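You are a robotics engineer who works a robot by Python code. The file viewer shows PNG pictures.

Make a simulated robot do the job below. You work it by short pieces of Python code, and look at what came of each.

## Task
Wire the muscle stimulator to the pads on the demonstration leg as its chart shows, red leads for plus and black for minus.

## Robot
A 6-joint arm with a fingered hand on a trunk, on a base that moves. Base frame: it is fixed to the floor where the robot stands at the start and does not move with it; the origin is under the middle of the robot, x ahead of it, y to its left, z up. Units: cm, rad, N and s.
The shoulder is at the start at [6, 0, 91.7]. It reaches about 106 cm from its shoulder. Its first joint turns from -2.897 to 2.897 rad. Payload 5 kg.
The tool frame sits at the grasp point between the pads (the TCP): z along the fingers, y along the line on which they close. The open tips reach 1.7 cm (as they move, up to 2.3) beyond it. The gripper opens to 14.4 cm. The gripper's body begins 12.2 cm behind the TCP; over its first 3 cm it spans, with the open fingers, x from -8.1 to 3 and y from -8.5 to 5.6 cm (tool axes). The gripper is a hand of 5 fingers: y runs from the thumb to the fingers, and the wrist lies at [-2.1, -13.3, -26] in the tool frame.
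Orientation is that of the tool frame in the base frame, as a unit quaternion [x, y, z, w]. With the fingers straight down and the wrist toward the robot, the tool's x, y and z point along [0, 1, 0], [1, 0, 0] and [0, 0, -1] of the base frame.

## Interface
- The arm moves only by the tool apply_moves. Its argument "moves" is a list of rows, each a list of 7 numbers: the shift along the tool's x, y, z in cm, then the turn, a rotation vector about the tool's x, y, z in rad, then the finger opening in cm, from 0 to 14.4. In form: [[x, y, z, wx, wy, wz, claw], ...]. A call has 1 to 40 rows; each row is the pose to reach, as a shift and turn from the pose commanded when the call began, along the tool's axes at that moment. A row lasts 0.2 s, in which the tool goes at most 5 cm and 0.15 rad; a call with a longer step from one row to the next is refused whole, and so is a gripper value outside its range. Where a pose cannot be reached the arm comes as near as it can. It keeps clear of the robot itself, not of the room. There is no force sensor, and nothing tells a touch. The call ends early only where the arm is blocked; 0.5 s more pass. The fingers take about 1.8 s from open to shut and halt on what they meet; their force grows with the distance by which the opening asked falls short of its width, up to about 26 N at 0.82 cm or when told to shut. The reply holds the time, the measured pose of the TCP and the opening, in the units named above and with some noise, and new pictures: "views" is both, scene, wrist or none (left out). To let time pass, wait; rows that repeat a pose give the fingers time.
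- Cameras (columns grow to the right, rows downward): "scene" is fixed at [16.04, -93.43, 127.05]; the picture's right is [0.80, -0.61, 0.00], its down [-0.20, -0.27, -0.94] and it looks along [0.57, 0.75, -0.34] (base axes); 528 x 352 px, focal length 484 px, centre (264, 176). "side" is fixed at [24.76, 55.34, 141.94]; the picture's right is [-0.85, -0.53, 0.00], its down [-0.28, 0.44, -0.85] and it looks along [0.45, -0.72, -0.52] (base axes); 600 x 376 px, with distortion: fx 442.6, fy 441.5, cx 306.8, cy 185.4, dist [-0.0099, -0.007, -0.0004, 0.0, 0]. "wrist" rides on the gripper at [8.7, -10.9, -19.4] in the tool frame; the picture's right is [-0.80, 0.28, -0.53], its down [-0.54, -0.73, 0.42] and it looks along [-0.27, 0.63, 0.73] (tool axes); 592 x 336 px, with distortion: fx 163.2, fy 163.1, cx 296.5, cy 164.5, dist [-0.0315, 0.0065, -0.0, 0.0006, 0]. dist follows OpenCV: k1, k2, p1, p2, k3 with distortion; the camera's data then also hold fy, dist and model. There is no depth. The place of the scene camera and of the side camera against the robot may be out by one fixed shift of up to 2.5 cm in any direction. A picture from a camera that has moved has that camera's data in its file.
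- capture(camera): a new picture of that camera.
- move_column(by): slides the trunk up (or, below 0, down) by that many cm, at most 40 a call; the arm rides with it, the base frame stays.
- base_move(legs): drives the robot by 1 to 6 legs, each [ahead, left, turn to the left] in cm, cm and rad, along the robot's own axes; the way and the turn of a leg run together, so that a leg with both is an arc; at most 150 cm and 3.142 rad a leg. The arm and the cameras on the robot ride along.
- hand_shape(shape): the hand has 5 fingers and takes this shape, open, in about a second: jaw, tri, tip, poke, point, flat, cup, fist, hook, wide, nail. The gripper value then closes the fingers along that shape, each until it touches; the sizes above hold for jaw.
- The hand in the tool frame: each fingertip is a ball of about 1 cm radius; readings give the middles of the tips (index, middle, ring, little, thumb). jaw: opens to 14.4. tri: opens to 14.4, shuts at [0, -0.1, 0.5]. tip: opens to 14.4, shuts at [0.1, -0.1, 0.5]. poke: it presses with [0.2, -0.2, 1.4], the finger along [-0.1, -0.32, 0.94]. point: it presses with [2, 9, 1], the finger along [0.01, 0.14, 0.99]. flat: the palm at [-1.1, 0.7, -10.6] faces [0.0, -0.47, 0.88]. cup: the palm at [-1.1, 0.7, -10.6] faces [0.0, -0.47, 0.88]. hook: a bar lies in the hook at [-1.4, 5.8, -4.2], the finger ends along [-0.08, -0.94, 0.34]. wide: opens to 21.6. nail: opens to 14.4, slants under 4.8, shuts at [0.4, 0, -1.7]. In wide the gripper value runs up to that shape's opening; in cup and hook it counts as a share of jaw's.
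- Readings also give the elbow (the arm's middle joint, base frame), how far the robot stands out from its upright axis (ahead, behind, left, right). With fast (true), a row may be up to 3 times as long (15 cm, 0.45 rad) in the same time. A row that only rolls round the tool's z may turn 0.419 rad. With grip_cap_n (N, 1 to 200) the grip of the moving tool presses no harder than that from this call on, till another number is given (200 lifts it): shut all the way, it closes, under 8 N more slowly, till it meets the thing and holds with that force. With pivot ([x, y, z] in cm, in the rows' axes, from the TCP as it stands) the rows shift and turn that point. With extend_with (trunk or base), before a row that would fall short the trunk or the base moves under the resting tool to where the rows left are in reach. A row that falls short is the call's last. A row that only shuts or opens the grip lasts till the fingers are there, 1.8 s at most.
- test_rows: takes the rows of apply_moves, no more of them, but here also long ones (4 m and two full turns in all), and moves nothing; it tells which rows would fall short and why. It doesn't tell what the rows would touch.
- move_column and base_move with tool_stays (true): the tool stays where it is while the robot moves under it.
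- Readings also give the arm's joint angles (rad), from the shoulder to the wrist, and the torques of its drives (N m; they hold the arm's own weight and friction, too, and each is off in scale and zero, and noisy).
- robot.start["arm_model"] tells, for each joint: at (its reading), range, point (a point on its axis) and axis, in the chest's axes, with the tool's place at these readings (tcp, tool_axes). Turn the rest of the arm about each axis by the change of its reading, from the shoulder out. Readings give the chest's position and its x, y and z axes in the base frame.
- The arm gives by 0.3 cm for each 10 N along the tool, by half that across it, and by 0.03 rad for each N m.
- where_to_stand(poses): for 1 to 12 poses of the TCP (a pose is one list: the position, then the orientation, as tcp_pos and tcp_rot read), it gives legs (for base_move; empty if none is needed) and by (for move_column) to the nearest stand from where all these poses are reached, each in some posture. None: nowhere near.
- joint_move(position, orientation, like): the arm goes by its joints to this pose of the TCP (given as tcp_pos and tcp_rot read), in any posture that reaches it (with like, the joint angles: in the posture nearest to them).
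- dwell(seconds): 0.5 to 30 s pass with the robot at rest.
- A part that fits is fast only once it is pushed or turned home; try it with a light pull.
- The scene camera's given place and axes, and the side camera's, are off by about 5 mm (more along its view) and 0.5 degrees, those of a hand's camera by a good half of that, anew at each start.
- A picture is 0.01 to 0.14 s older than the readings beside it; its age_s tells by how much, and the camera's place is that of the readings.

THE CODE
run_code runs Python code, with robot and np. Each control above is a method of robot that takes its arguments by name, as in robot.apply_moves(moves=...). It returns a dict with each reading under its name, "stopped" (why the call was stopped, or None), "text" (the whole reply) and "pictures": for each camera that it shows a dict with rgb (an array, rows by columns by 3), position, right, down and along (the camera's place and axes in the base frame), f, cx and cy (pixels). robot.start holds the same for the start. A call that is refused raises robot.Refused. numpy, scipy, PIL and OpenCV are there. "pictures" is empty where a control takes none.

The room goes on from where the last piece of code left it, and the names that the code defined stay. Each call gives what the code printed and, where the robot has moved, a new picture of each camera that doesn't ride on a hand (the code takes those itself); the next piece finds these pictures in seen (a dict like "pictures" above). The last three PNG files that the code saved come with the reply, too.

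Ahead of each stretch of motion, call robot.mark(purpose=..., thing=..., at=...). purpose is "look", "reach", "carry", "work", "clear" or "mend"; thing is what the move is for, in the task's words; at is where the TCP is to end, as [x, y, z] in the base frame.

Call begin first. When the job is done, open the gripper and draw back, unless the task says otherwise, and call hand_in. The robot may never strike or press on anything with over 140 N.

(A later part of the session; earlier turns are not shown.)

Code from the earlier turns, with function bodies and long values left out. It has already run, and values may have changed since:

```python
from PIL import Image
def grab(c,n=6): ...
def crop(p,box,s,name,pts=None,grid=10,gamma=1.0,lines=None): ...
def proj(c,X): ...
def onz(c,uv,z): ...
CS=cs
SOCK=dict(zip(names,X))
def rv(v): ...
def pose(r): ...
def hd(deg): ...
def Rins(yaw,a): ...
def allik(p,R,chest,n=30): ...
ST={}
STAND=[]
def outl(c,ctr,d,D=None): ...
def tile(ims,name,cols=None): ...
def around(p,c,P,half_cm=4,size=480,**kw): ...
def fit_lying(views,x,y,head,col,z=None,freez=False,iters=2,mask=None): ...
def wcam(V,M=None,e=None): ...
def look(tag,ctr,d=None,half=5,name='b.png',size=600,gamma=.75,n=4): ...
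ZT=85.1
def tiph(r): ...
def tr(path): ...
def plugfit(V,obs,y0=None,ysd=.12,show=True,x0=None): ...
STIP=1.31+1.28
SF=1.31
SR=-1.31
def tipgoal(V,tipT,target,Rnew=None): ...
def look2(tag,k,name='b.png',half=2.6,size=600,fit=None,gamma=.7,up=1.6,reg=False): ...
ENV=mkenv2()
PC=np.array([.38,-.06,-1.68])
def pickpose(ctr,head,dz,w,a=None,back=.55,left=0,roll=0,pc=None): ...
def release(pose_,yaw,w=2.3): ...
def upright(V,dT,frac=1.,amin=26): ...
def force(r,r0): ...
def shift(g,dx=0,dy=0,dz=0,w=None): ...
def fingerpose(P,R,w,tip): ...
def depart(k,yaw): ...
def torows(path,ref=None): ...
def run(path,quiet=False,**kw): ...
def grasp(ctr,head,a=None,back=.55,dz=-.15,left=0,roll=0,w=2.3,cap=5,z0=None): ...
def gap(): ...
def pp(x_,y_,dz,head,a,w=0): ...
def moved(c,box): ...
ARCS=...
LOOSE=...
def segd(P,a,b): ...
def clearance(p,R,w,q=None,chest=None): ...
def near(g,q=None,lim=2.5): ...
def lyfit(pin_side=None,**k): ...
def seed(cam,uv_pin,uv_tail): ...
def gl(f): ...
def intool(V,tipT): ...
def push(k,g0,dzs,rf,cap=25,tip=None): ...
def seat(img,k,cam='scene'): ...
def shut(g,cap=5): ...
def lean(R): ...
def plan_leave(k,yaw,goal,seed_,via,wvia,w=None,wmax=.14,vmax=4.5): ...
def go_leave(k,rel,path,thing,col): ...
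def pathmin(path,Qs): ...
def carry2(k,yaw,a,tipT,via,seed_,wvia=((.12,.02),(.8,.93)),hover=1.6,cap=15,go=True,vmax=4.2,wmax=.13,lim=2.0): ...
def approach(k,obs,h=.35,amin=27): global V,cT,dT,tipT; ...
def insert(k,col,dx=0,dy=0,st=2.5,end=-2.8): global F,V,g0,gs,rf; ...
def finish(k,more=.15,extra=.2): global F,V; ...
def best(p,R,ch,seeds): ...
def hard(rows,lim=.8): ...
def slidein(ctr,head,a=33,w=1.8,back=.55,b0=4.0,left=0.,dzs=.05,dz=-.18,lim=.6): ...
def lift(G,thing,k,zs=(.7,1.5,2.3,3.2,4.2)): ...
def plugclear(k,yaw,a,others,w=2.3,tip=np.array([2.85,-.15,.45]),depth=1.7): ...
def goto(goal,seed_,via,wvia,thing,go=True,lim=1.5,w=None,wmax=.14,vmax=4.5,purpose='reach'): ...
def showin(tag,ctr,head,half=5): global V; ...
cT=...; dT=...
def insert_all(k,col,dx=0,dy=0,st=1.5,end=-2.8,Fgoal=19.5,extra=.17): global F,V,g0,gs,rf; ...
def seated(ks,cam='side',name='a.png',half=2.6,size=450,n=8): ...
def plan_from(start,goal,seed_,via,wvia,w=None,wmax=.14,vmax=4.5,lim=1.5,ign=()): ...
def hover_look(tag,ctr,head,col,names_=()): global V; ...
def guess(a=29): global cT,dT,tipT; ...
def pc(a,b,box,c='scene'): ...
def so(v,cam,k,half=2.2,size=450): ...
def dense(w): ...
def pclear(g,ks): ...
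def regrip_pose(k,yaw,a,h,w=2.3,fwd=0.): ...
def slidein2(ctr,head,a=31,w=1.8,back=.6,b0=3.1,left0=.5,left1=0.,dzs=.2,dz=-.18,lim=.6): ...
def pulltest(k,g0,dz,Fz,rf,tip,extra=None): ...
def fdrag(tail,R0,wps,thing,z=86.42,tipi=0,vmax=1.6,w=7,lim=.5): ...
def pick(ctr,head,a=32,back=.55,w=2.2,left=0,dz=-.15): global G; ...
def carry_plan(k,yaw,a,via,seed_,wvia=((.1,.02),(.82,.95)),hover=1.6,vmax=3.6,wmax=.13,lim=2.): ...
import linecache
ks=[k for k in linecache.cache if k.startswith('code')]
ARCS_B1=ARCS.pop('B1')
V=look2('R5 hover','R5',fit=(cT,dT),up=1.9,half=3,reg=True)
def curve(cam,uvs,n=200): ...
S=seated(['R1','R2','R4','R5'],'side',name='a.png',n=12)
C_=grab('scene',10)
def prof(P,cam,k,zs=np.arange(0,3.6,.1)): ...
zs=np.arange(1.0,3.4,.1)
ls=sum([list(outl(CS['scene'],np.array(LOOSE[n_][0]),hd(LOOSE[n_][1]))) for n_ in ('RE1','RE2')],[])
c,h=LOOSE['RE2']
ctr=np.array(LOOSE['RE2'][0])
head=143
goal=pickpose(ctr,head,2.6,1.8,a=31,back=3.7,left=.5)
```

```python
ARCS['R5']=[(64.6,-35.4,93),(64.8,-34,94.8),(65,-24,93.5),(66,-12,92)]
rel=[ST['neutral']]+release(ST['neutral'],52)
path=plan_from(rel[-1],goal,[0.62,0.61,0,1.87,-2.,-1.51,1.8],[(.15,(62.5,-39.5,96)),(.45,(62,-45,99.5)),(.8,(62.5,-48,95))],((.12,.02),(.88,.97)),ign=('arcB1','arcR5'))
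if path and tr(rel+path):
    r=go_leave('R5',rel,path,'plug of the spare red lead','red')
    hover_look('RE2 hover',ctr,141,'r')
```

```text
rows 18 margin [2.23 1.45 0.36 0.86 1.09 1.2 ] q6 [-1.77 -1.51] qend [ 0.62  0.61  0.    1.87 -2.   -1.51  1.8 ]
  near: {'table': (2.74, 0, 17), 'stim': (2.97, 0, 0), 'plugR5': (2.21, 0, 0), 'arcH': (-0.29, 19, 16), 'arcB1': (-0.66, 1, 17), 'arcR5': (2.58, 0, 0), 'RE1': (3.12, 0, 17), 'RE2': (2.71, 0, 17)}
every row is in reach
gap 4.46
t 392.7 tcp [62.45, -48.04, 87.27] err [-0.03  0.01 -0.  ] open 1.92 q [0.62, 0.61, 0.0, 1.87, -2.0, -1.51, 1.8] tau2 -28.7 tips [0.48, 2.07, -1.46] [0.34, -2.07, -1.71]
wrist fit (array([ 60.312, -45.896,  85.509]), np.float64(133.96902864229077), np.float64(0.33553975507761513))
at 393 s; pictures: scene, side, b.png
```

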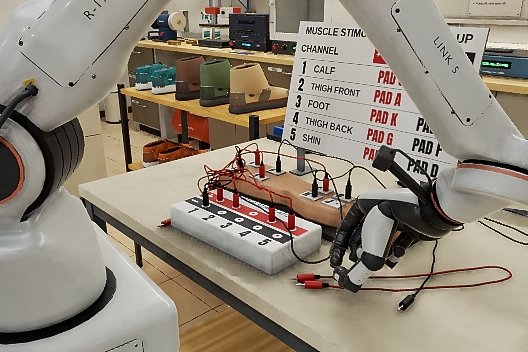

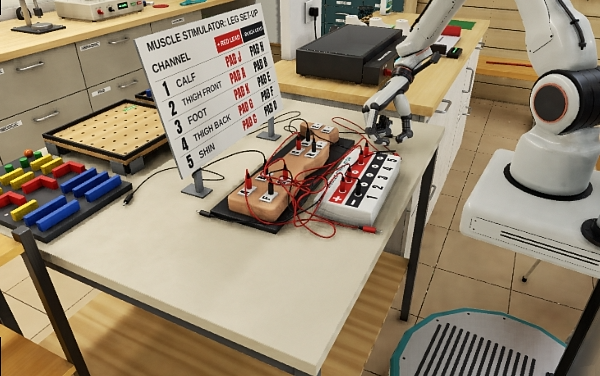

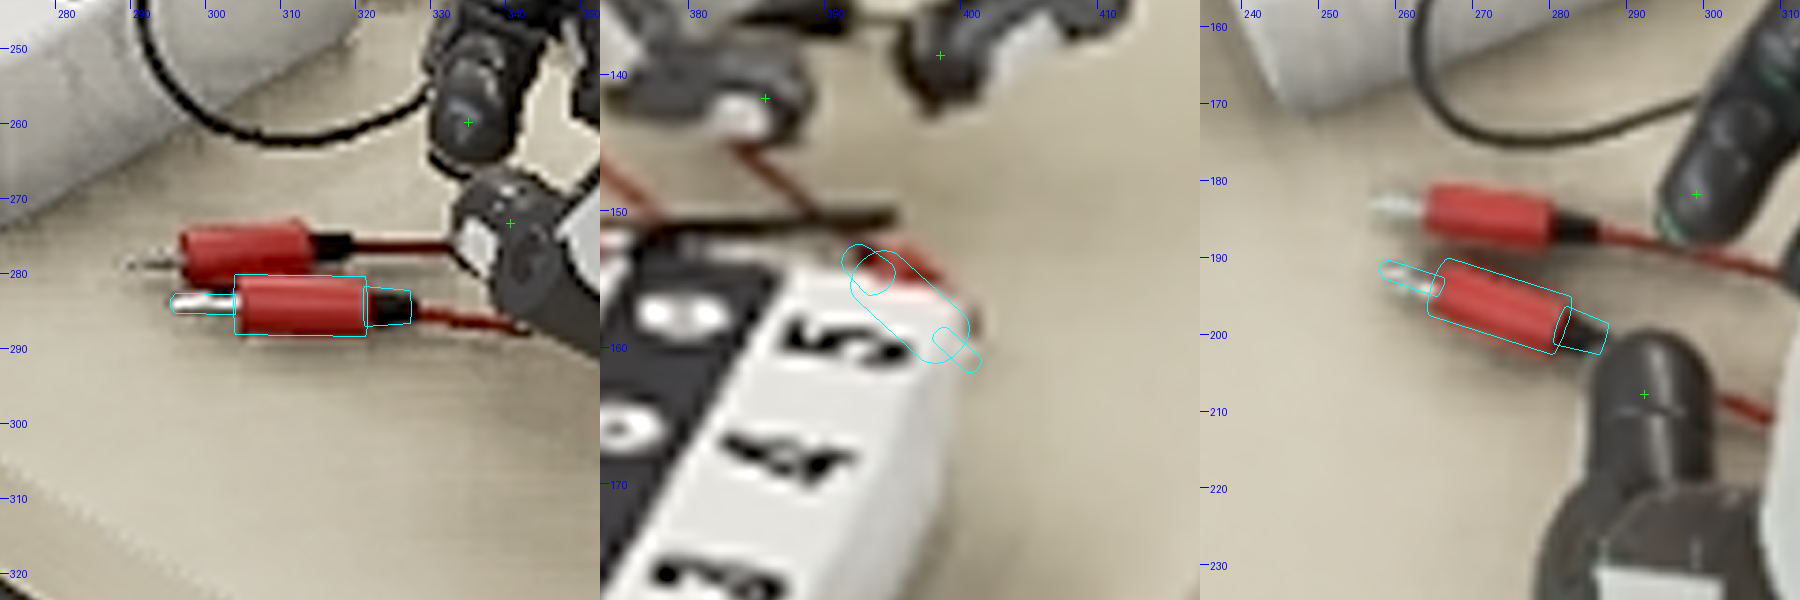

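```python
robot.mark(purpose='reach',thing='plug of the spare red lead',at=pickpose(ctr,142,-.15,1.8,a=30)[0].tolist())
g=slidein2(ctr,142,a=30,w=1.8,back=.65,b0=3.1,left0=.62,left1=0.1)
showin('RE2 in',ctr,141)
```

```text
in [86.054 86.12 ] F [ 1.6 -1.5  2.9] [0.39, 1.89, -1.62] [0.34, -2.07, -1.71]
at 395 s; pictures: scene, side, b.png
```

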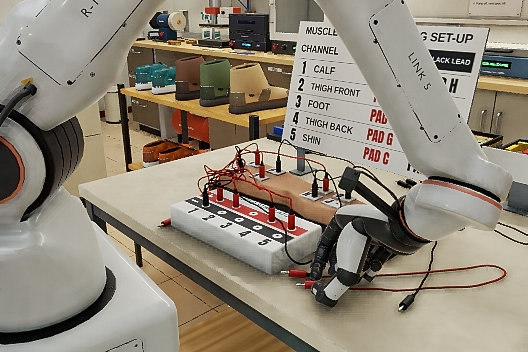

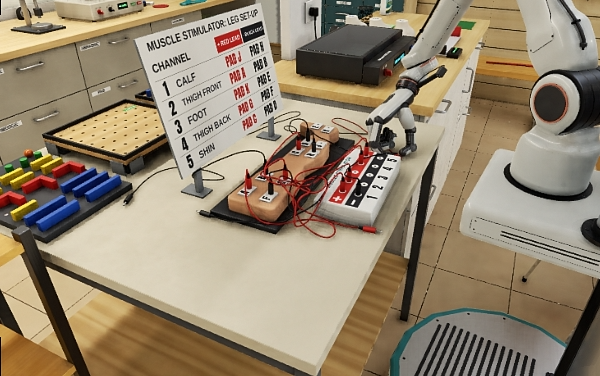

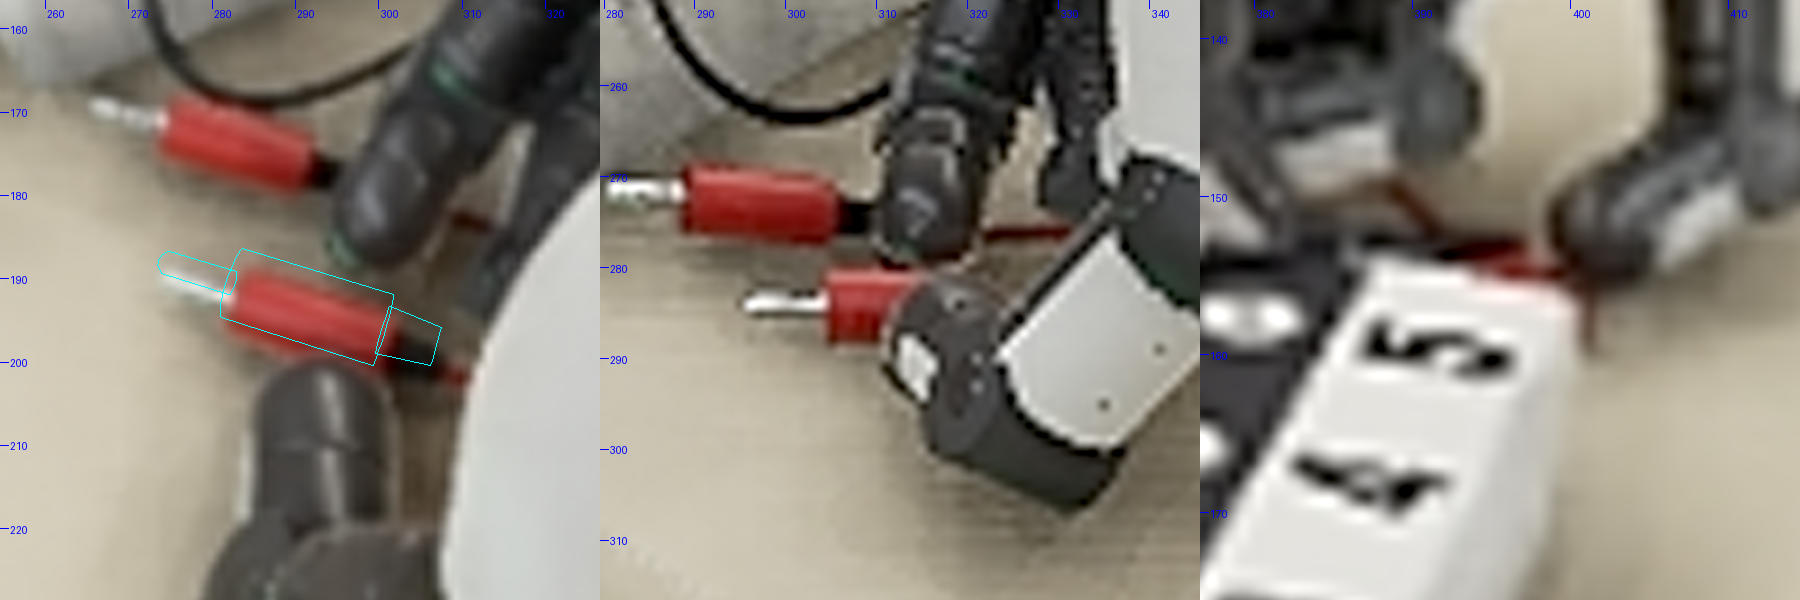

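```python
G=shut(g)
if 2.95<gap()<3.2: r=run([G],quiet=True,grip_cap_n=9); print('more',gap())
if 2.45<gap()<3.0: lift(G,'red plug to socket 3 plus','R3')
V=look('RE2 lifted',ST['p']+ST['R']@PC,half=9)
```

```text
shut [86.003 86.237] F [ 1.4 -1.3  2.1] gap 2.64 [ 0.49  1.1  -1.49] [ 0.33 -1.54 -1.84] 0.38
t 397.4 tcp [60.15, -45.97, 88.83] err [-0.17 -0.05  0.15] open 0.26 q [0.61, 0.5, 0.0, 2.0, -2.01, -1.45, 1.76] tau2 -26.1 tips [0.49, 1.1, -1.49] [0.33, -1.54, -1.84]
gap 2.64
at 397 s; pictures: scene, side, b.png
```

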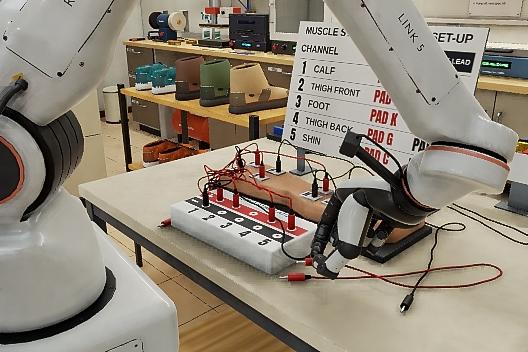

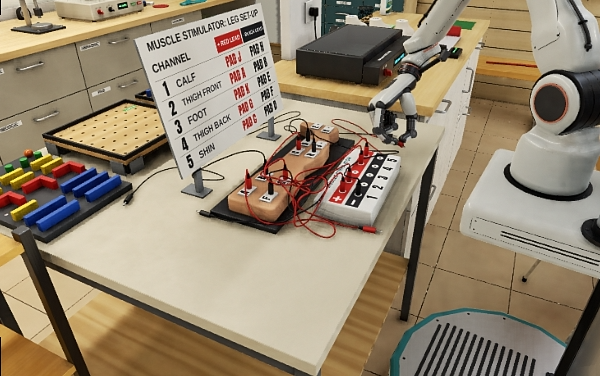

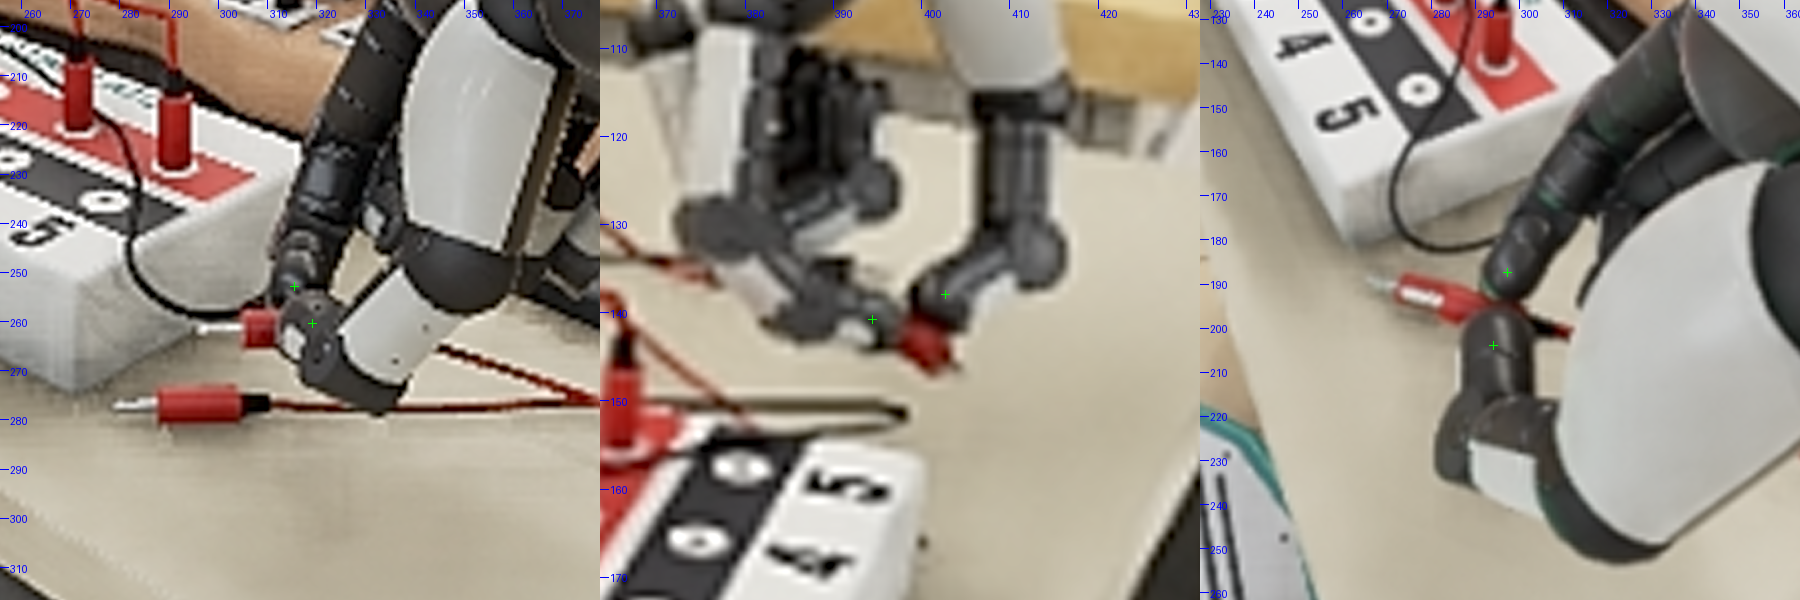

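```python
LOOSE.pop('RE2'); guess(27); sv={k:ARCS.pop(k) for k in ('B1','R4','R5','H')}
path=carry_plan('R3',86,30,[(.2,(60,-44.5,96.5)),(.5,(60,-36,101)),(.8,(62,-27.5,99.5))],[0.2,0.59,0,1.89,-1.78,-2.05,-.12],hover=2.2,lim=1.5)
ARCS.update(sv)
if path:
    r=run(path,grip_cap_n=15); print(gap())
    V=look2('R3 hover','R3',fit=(cT,dT),up=2.2,half=3.3,reg=True)
    crop(V['wrist'],(200,100,360,260),6,'a.png',gamma=.8,grid=20)
```

```text
rows 22 margin [2.26 1.47 0.44 0.87 0.79 1.27] q6 [-1.47 -2.07] qend [ 0.19  0.59  0.    1.88 -1.77 -2.07 -0.1 ]
  near: {'plugR2': (3.72, 0, 21), 'plugR4': (2.8, 7, 21)}
at depth {'stim': (0.5, 0), 'leg': (1.8, 27), 'plugR4': (1.6, 18), 'plugR5': (1.3, 11)}
every row is in reach
t 402.3 tcp [62.96, -25.26, 94.43] err [-0.1  -0.04  0.04] open 0.16 q [0.19, 0.59, 0.0, 1.88, -1.78, -2.07, -0.11] tau2 -27.0 tips [0.49, 1.1, -1.49] [0.31, -1.41, -1.71]
2.51
e [-0.063  0.008 -0.114  0.001 -0.     0.001] {'R3': [0.1, -0.4], 'B4': [-0.2, 0.2]}
tip - socket by last fit [-0.155 -0.03   2.122]
at 402 s; pictures: scene, side, b.png, a.png
```

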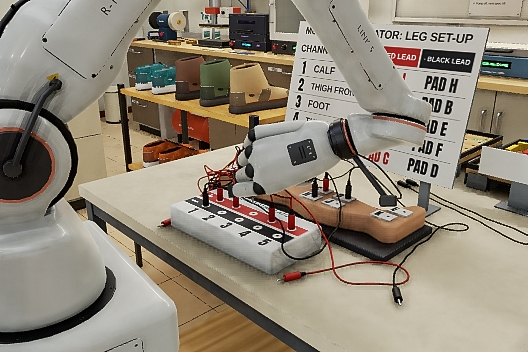

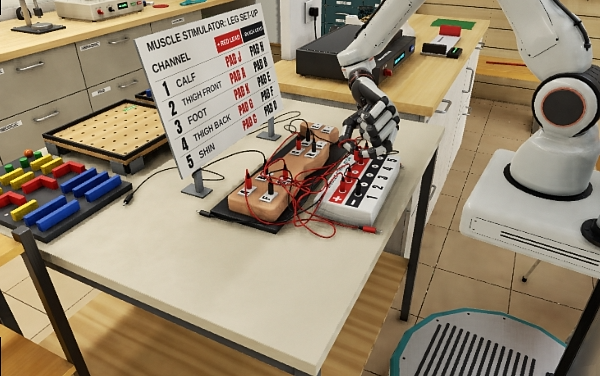

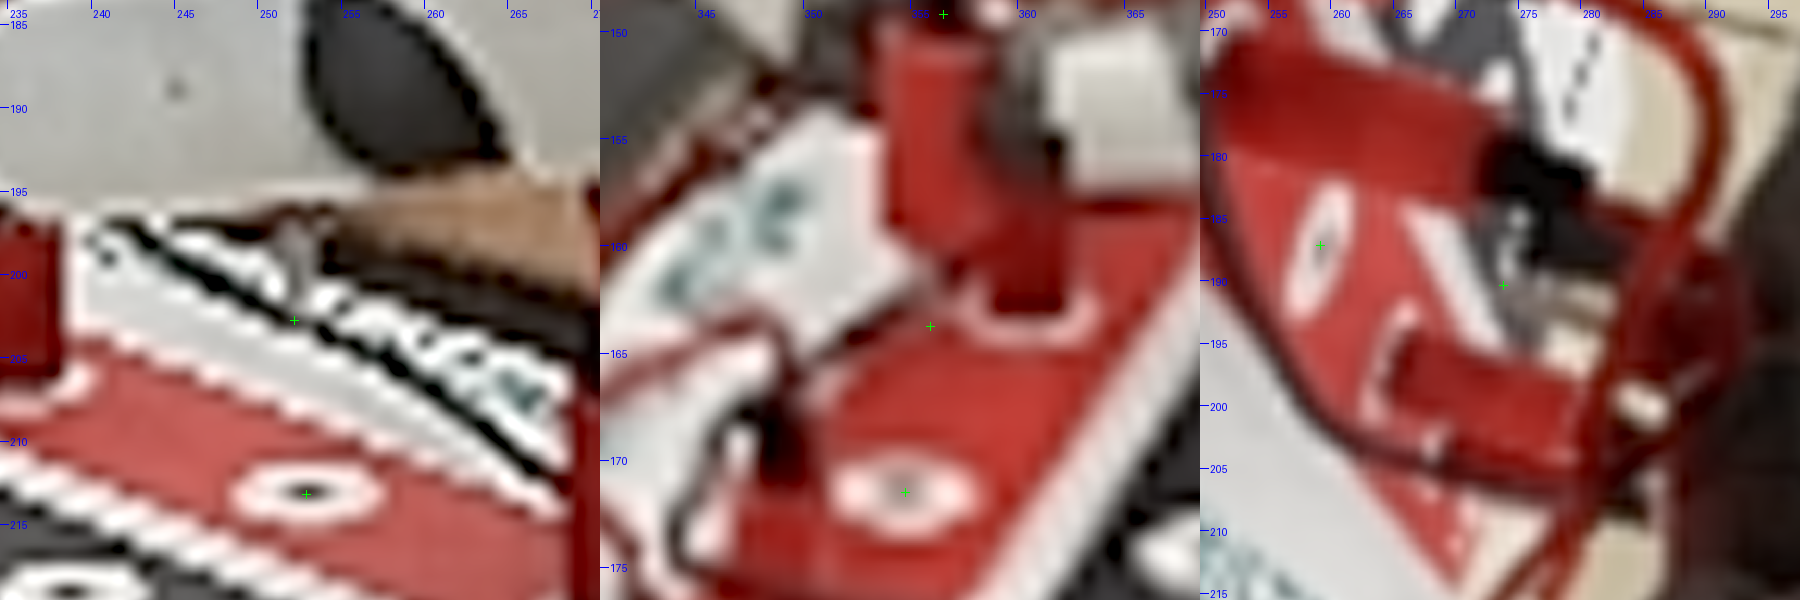

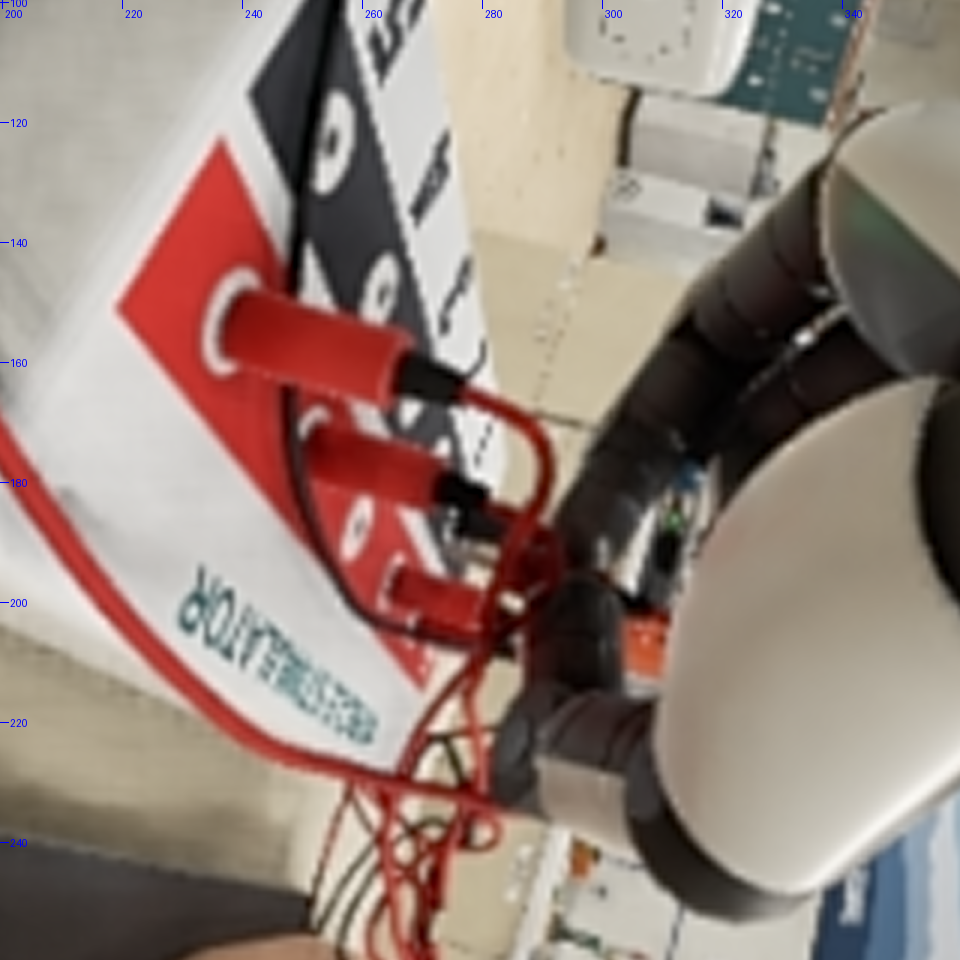

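```python
cw=wcam(V)
obs=[('scene',STIP,(252.3,202.4),.6),('scene',SF+.3,(252.4,197),.5),('side',STIP,(355.6,163.8),.6),('side',SF,(355.9,159.3),.4),('side',SR+.3,(356.3,150.8),.6),('wrist',STIP,(274.3,190.4),.6),('wrist',SF,(283,193),.6)]
c_,d_,t_=plugfit(V,obs)
e=V['e']; R=rv(e[3:])@V['R']; p=V['p']+e[:3]
tile([around(V[c],cc,p+R@(c_+d_*1.2),2.0,600,lines=outl(cc,p+R@c_,R@d_),gamma=.7,grid=5) for c,cc in [('scene',CS['scene']),('side',CS['side']),('wrist',cw)]],'b.png')
Rn=upright(V,d_,amin=28); g=tipgoal(V,t_,SOCK['R3']+[0,0,.35],Rn); print(near(shift(g,dz=-2.2,w=2.3),ST['q']))
```

```text
centre [ 0.483 -0.13  -0.722] a 23.7 side -1.0 tip tool [ 2.854 -0.178  0.32 ] res [ 0.2 -0.1  0.1  0.2 -1.   0.7  0.5 -0.4  0.3 -0.8 -0.1 -0.4 -0.4  0.3 -0.2  0.8] 
  world tip [ 63.002 -26.405  91.682] dir [ 0.013 -0.108 -0.994]
hand lean 28.0, roll 1.2
{'stim': (0.3, 0), 'leg': (0.8, 27), 'plugR4': (1.2, 18), 'plugR5': (0.8, 23), 'arcB1': (-0.9, 7), 'arcR4': (0.4, 15), 'arcR5': (-0.0, 23), 'arcH': (0.4, 27)}
at 402 s; pictures: b.png
```

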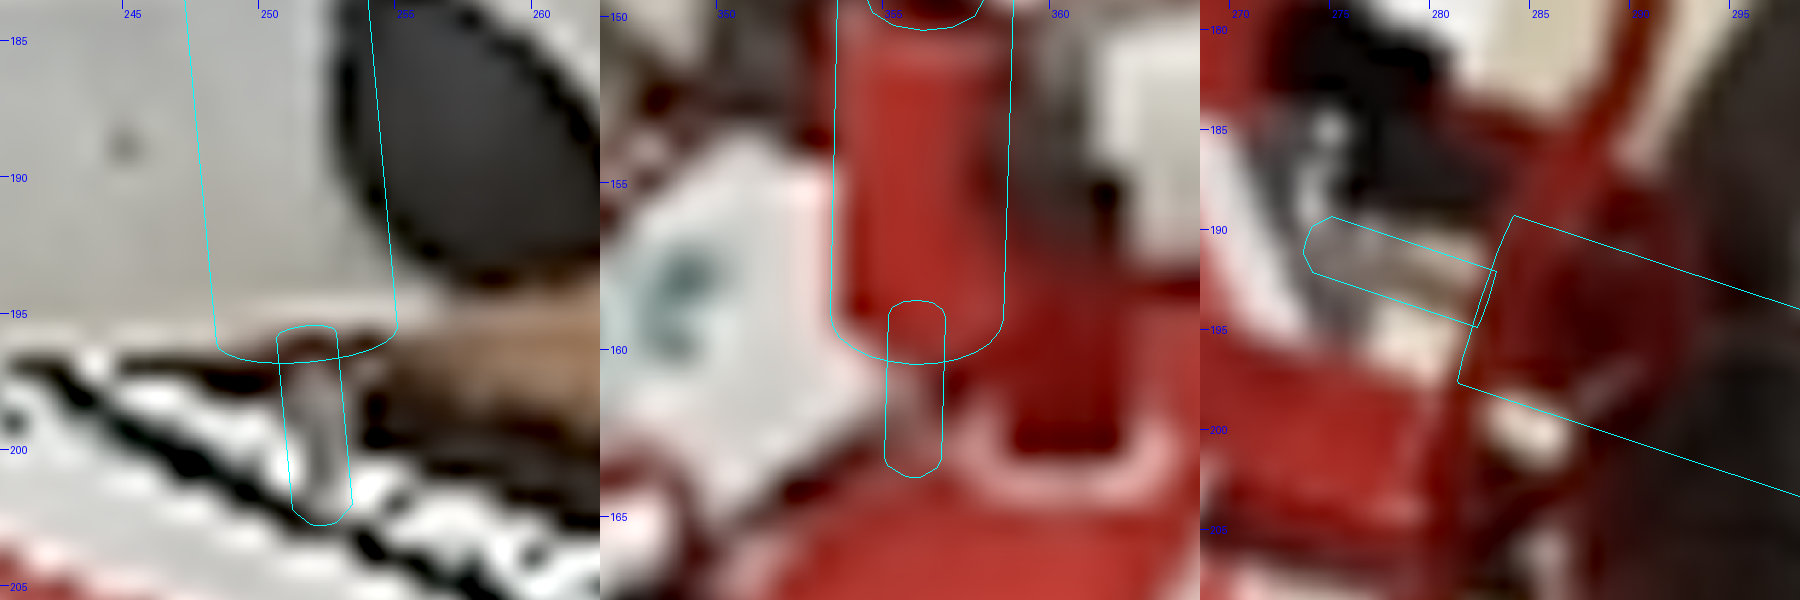

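```python
approach('R3',obs,amin=28)
```

```text
centre [ 0.483 -0.13  -0.722] a 23.7 side -1.0 tip tool [ 2.854 -0.178  0.32 ] res [ 0.2 -0.1  0.1  0.2 -1.   0.7  0.5 -0.4  0.3 -0.8 -0.1 -0.4 -0.4  0.3 -0.2  0.8] 
  world tip [ 63.002 -26.405  91.682] dir [ 0.013 -0.108 -0.994]
hand lean 28.0, roll 1.2
{'stim': (0.8, 0), 'leg': (1.2, 27), 'plugR4': (1.4, 18), 'plugR5': (1.2, 23), 'arcB1': (-0.4, 7), 'arcR4': (0.6, 18), 'arcR5': (0.3, 23), 'arcH': (0.4, 27)}
t 403.6 tcp [63.14, -25.28, 92.62] err [-0.09 -0.01  0.01] open 0.16 q [0.2, 0.65, 0.0, 1.86, -1.77, -2.07, -0.14] tau2 -27.4 tips [0.49, 1.1, -1.49] [0.31, -1.41, -1.71]
e [-0.02   0.03  -0.07   0.     0.     0.001] {'R3': [-0.0, -0.2], 'B4': [-0.0, 0.2]}
tip - socket by last fit [0.054 0.03  0.372]
at 404 s; pictures: scene, side, b.png
```

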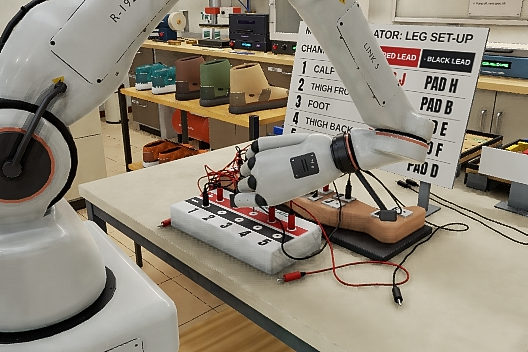

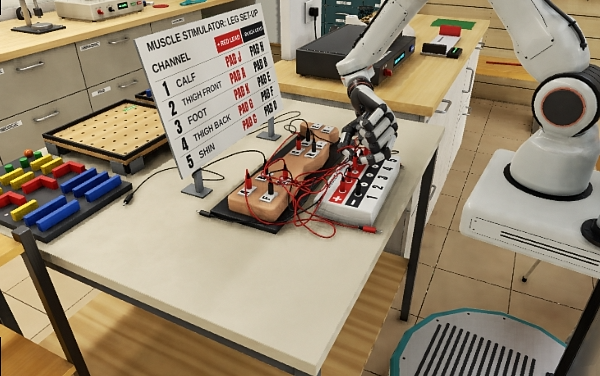

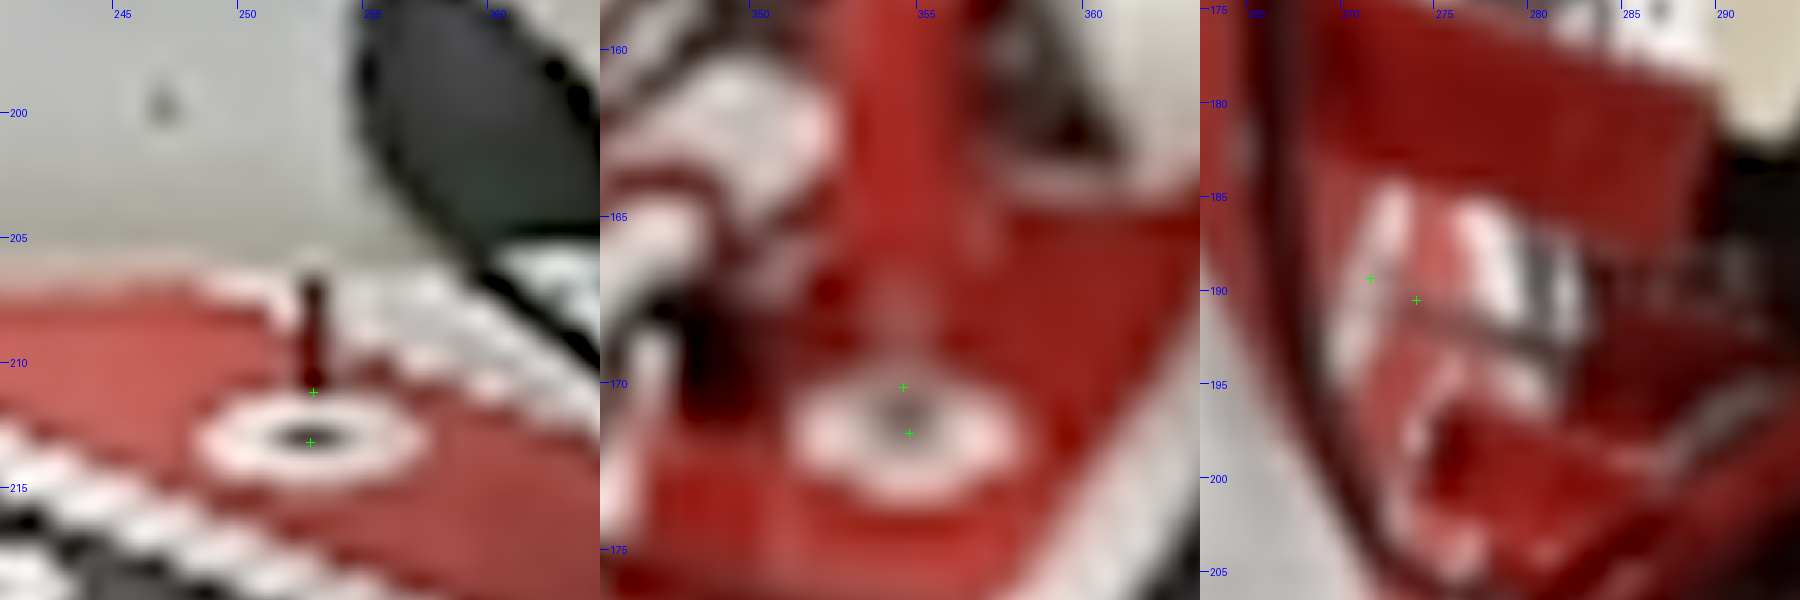

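```python
def pulltest(k,g0,dz,Fz,rf,tip,extra=None):
    z=dz+Fz/31+.02
    r=run([shift(g0,dz=z)],quiet=True); F=force(r,rf)
    if F[2]>-2.2:
        z+=min(.35,(F[2]+3.8)/24); r=run([shift(g0,dz=z)],quiet=True); F=force(r,rf)
    p,R=pose(r); print('pull F',F.round(1),'tip-sock',(p+R@tip-SOCK[k]).round(2),'gap %.2f'%gap())
    ST['neutral']=shift(g0,dz=z+min(0,F[2])/24-.03); return F
print(insert_all('R3','red',dx=-.03,dy=-.02,st=3.5,end=-2.65))
```

```text
lean of plug 4.6 deg
first F [0.2 0.6 2.2] [ 0.05 -0.08 -0.41]
dz -2.65 F [-1.   1.9 17.5] tip-sock [ 0.12 -0.55 -1.74] tiph-sock [1.18 1.87] gap 2.44
pull F [ 1.9  0.2 -2.4] tip-sock [ 0.08 -0.45 -1.43] gap 2.45
True
at 407 s; pictures: scene, side, b.png
```

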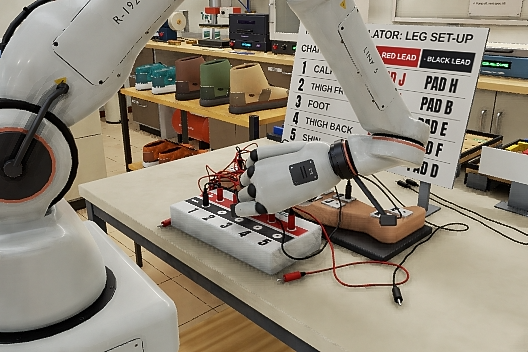

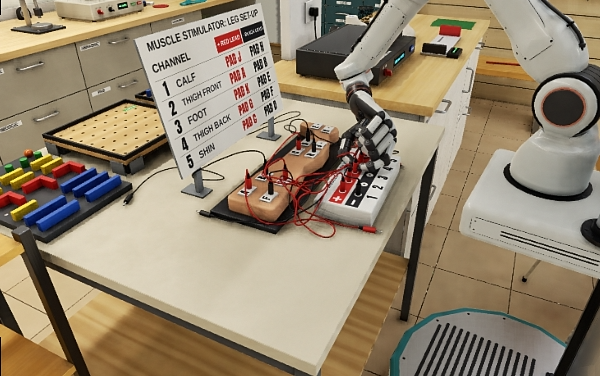

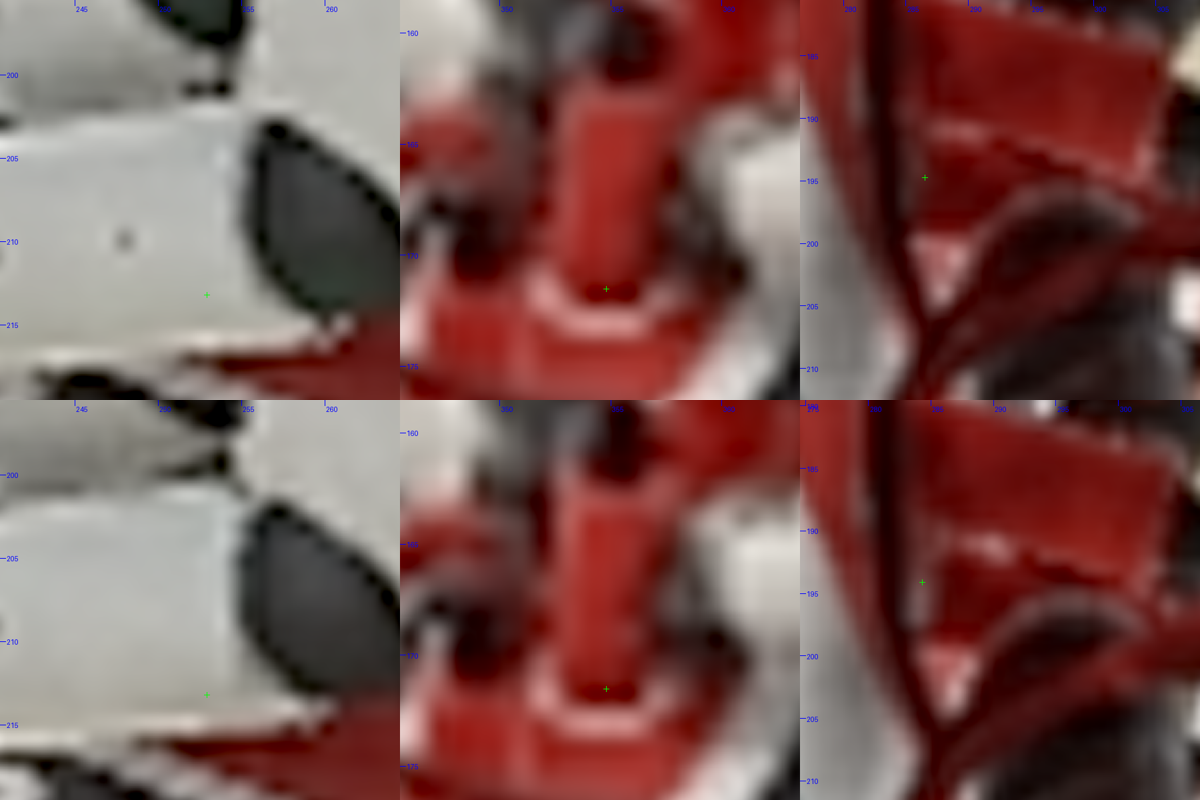

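```python
S=grab('side',12); C_=grab('scene',12)
for k in ['R1','R3','R4','R5']: print(k,prof(S,'side',k,zs).round(0).astype(int).tolist())
xy,h=seed(CS['side'],(381,231.2),(358,226.8)); print(xy,h)
o=fit_lying([(S,CS['side'])],xy[0],xy[1],h,'r',iters=3); print(o)
print(ENV['stim'], list(ENV))
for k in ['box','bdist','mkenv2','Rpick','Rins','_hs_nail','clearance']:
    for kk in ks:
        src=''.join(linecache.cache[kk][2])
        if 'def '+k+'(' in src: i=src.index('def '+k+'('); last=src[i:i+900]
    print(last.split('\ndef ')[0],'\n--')
ctr=o[0]; head=o[1]
tile([around(S,CS['side'],ctr,6,700,gamma=.8,grid=5,lines=outl(CS['side'],ctr,hd(head))),around(C_,CS['scene'],ctr,8,700,gamma=.8,grid=5,lines=outl(CS['scene'],ctr,hd(head)))],'b.png')
tile([around(S,CS['side'],np.array([66,-10,88]),20,1100,gamma=.8,grid=10)],'a.png')
```

```text
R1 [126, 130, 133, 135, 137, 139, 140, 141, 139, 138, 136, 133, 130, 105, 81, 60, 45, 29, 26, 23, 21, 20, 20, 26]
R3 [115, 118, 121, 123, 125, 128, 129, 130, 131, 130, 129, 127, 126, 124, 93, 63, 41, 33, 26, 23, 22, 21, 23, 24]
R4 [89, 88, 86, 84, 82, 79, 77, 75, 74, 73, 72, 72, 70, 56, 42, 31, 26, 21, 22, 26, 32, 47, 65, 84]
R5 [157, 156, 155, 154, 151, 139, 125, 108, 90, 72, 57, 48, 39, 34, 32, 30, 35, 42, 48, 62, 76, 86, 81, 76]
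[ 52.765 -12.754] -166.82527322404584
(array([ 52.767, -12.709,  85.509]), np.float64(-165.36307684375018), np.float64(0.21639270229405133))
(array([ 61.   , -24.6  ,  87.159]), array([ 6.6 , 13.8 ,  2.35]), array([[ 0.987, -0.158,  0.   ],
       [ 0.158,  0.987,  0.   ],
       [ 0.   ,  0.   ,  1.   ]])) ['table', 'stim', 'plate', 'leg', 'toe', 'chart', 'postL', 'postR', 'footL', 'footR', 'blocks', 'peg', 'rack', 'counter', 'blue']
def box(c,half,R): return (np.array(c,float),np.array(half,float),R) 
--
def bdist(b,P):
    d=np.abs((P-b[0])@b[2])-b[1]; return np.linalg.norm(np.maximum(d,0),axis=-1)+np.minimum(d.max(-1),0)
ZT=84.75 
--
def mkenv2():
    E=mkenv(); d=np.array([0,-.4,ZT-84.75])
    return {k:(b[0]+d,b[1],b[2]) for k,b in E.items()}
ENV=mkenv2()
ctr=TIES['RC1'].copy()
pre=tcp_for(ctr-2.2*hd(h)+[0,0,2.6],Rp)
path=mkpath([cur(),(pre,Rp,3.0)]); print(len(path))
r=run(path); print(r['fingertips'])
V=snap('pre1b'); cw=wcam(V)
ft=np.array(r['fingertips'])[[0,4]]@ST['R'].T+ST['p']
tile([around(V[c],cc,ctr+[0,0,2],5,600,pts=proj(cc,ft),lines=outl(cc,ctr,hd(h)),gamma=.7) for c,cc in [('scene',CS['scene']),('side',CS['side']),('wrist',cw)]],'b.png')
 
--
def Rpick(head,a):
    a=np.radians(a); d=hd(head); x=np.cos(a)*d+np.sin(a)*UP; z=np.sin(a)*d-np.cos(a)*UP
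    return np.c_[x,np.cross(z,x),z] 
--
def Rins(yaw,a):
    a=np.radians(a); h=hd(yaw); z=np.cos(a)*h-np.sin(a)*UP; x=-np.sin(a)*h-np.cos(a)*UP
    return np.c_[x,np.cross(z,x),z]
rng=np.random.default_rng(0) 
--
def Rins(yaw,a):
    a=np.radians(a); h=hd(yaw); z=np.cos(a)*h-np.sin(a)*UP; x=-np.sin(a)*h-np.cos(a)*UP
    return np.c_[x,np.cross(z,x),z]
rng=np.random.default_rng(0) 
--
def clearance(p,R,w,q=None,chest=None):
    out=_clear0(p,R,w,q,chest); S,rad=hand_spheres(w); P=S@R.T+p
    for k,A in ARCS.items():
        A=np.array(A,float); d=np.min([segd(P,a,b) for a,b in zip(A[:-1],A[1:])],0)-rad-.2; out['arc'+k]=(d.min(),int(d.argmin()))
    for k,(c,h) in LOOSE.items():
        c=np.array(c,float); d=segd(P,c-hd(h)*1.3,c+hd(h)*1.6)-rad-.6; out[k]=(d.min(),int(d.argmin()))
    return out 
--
at 407 s; pictures: b.png, a.png
```

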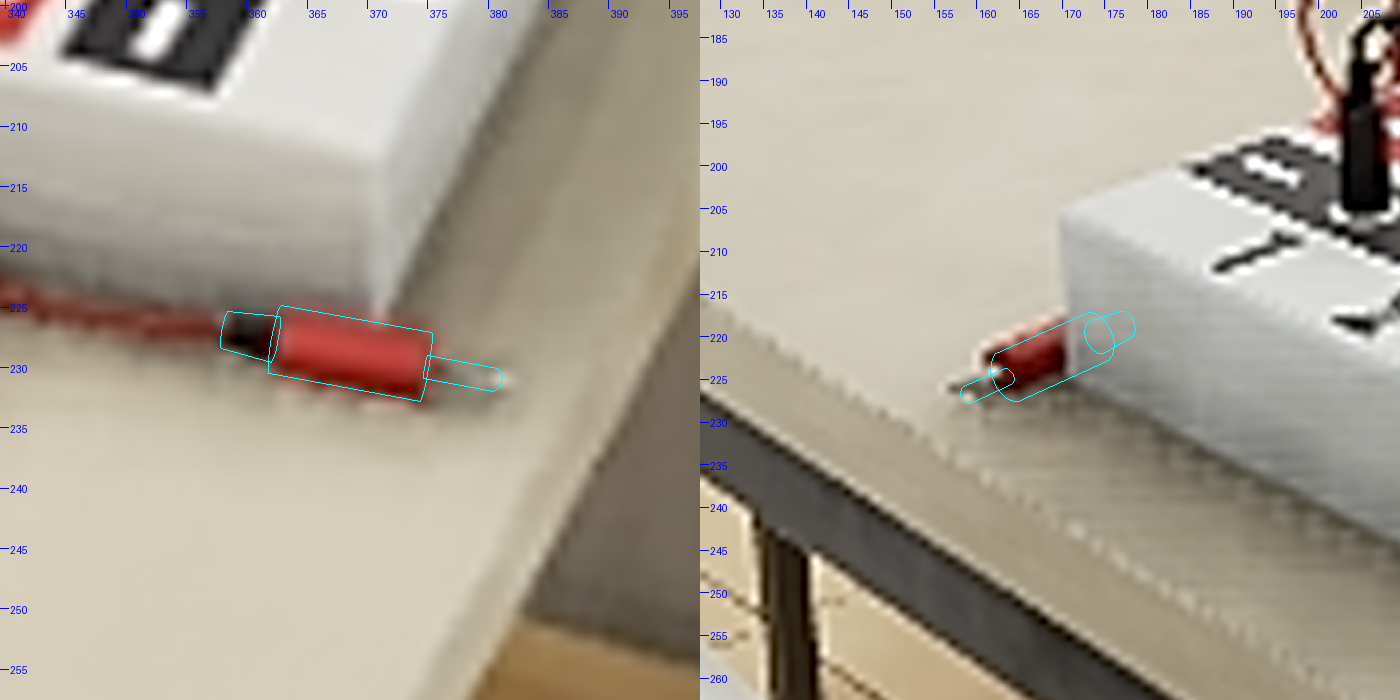

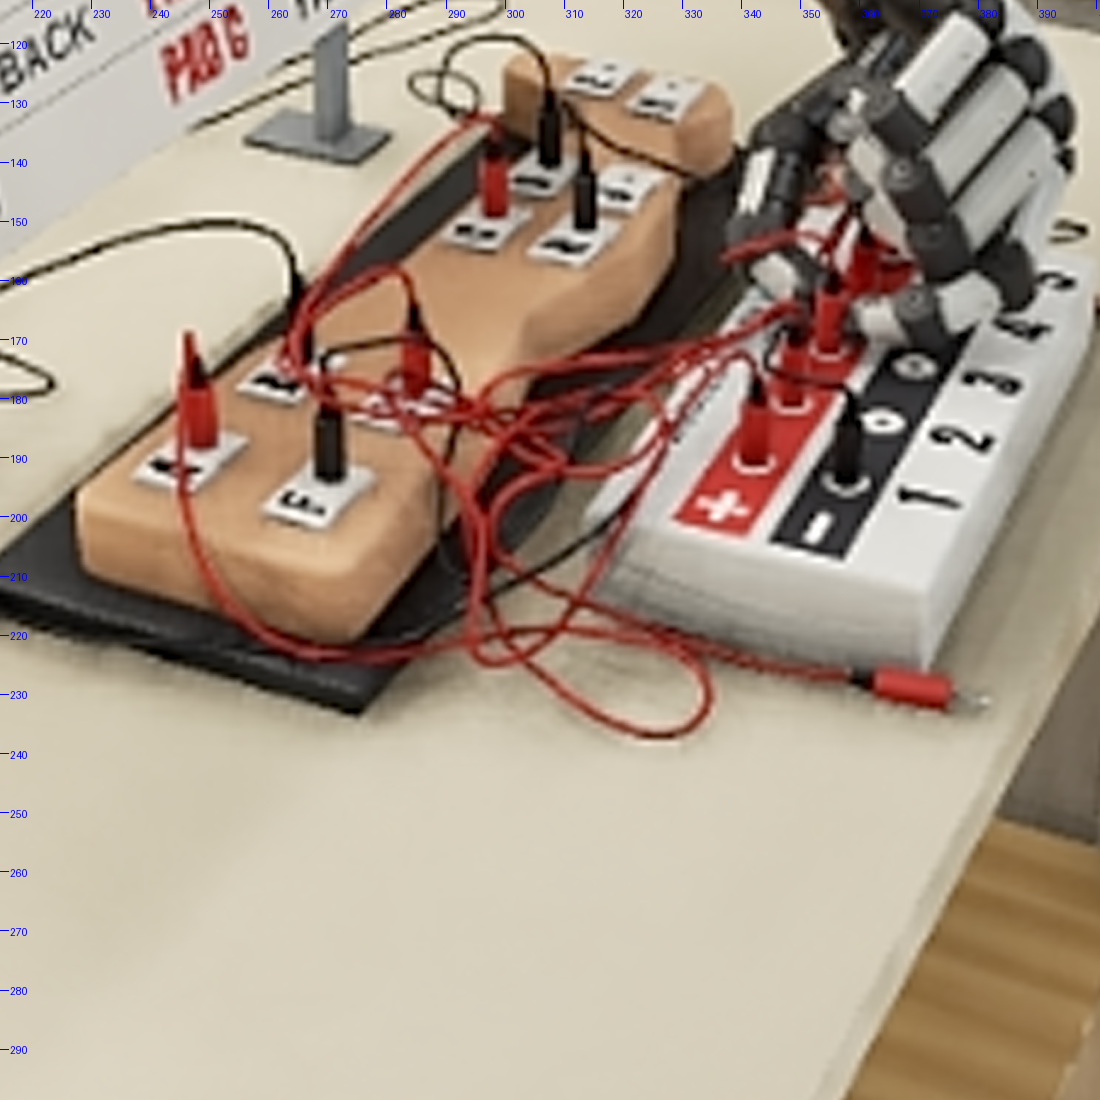

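```python
STAND.append('R3')
print('corner top side',onz(CS['side'],np.array([370.7,212.0]),89.5),'scene',onz(CS['scene'],np.array([169.5,205.6]),89.5))
print('corner bottom side',onz(CS['side'],np.array([370.7,226.]),ZT),'scene',onz(CS['scene'],np.array([170.2,226.3]),ZT))
print('right-front bottom',onz(CS['scene'],np.array([271.,274.5]),ZT),'top',onz(CS['scene'],np.array([270.5,250.5]),89.5))
print('far-left top',onz(CS['side'],np.array([313.,200.5]),89.5))
print('table edge',[onz(CS['side'],np.array(u,float),ZT).round(1) for u in [(378.5,256),(396,220),(357,296)]],[onz(CS['scene'],np.array(u,float),ZT).round(1) for u in [(128,216),(200,262)]])
b=ENV['stim']; print([(b[0]+b[2]@(b[1]*np.array([sx,sy,1]))).round(1) for sx in (-1,1) for sy in (-1,1)])
o=fit_lying([(S,CS['side']),(C_,CS['scene'])],52.77,-12.6,194.6,'r',iters=3); print(o)
print(ENV['table'])
```

```text
corner top side [ 52.825 -13.155  89.5  ] scene [ 52.62  -13.874  89.5  ]
corner bottom side [ 53.112 -14.59   84.909] scene [ 52.703 -13.296  84.909]
right-front bottom [ 57.5   -39.01   84.909] top [ 57.13  -39.351  89.5  ]
far-left top [ 65.025 -10.52   89.5  ]
table edge [array([47.7, -6.6, 84.9]), array([ 49.4, -19.5,  84.9]), array([46.5,  5.1, 84.9])] [array([48.1, -3.7, 84.9]), array([ 50.5, -28.7,  84.9])]
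[array([ 56.7, -39.3,  89.5]), array([ 52.3, -12. ,  89.5]), array([ 69.7, -37.2,  89.5]), array([65.3, -9.9, 89.5])]
(array([ 52.643, -12.67 ,  85.509]), np.float64(193.39367410058694), np.float64(0.338559493965792))
(array([ 95.   , -20.4  ,  83.068]), array([46., 46.,  2.]), array([[ 0.995, -0.105,  0.   ],
       [ 0.105,  0.995,  0.   ],
       [ 0.   ,  0.   ,  1.   ]]))
at 407 s; pictures: none, as the robot has not moved
```

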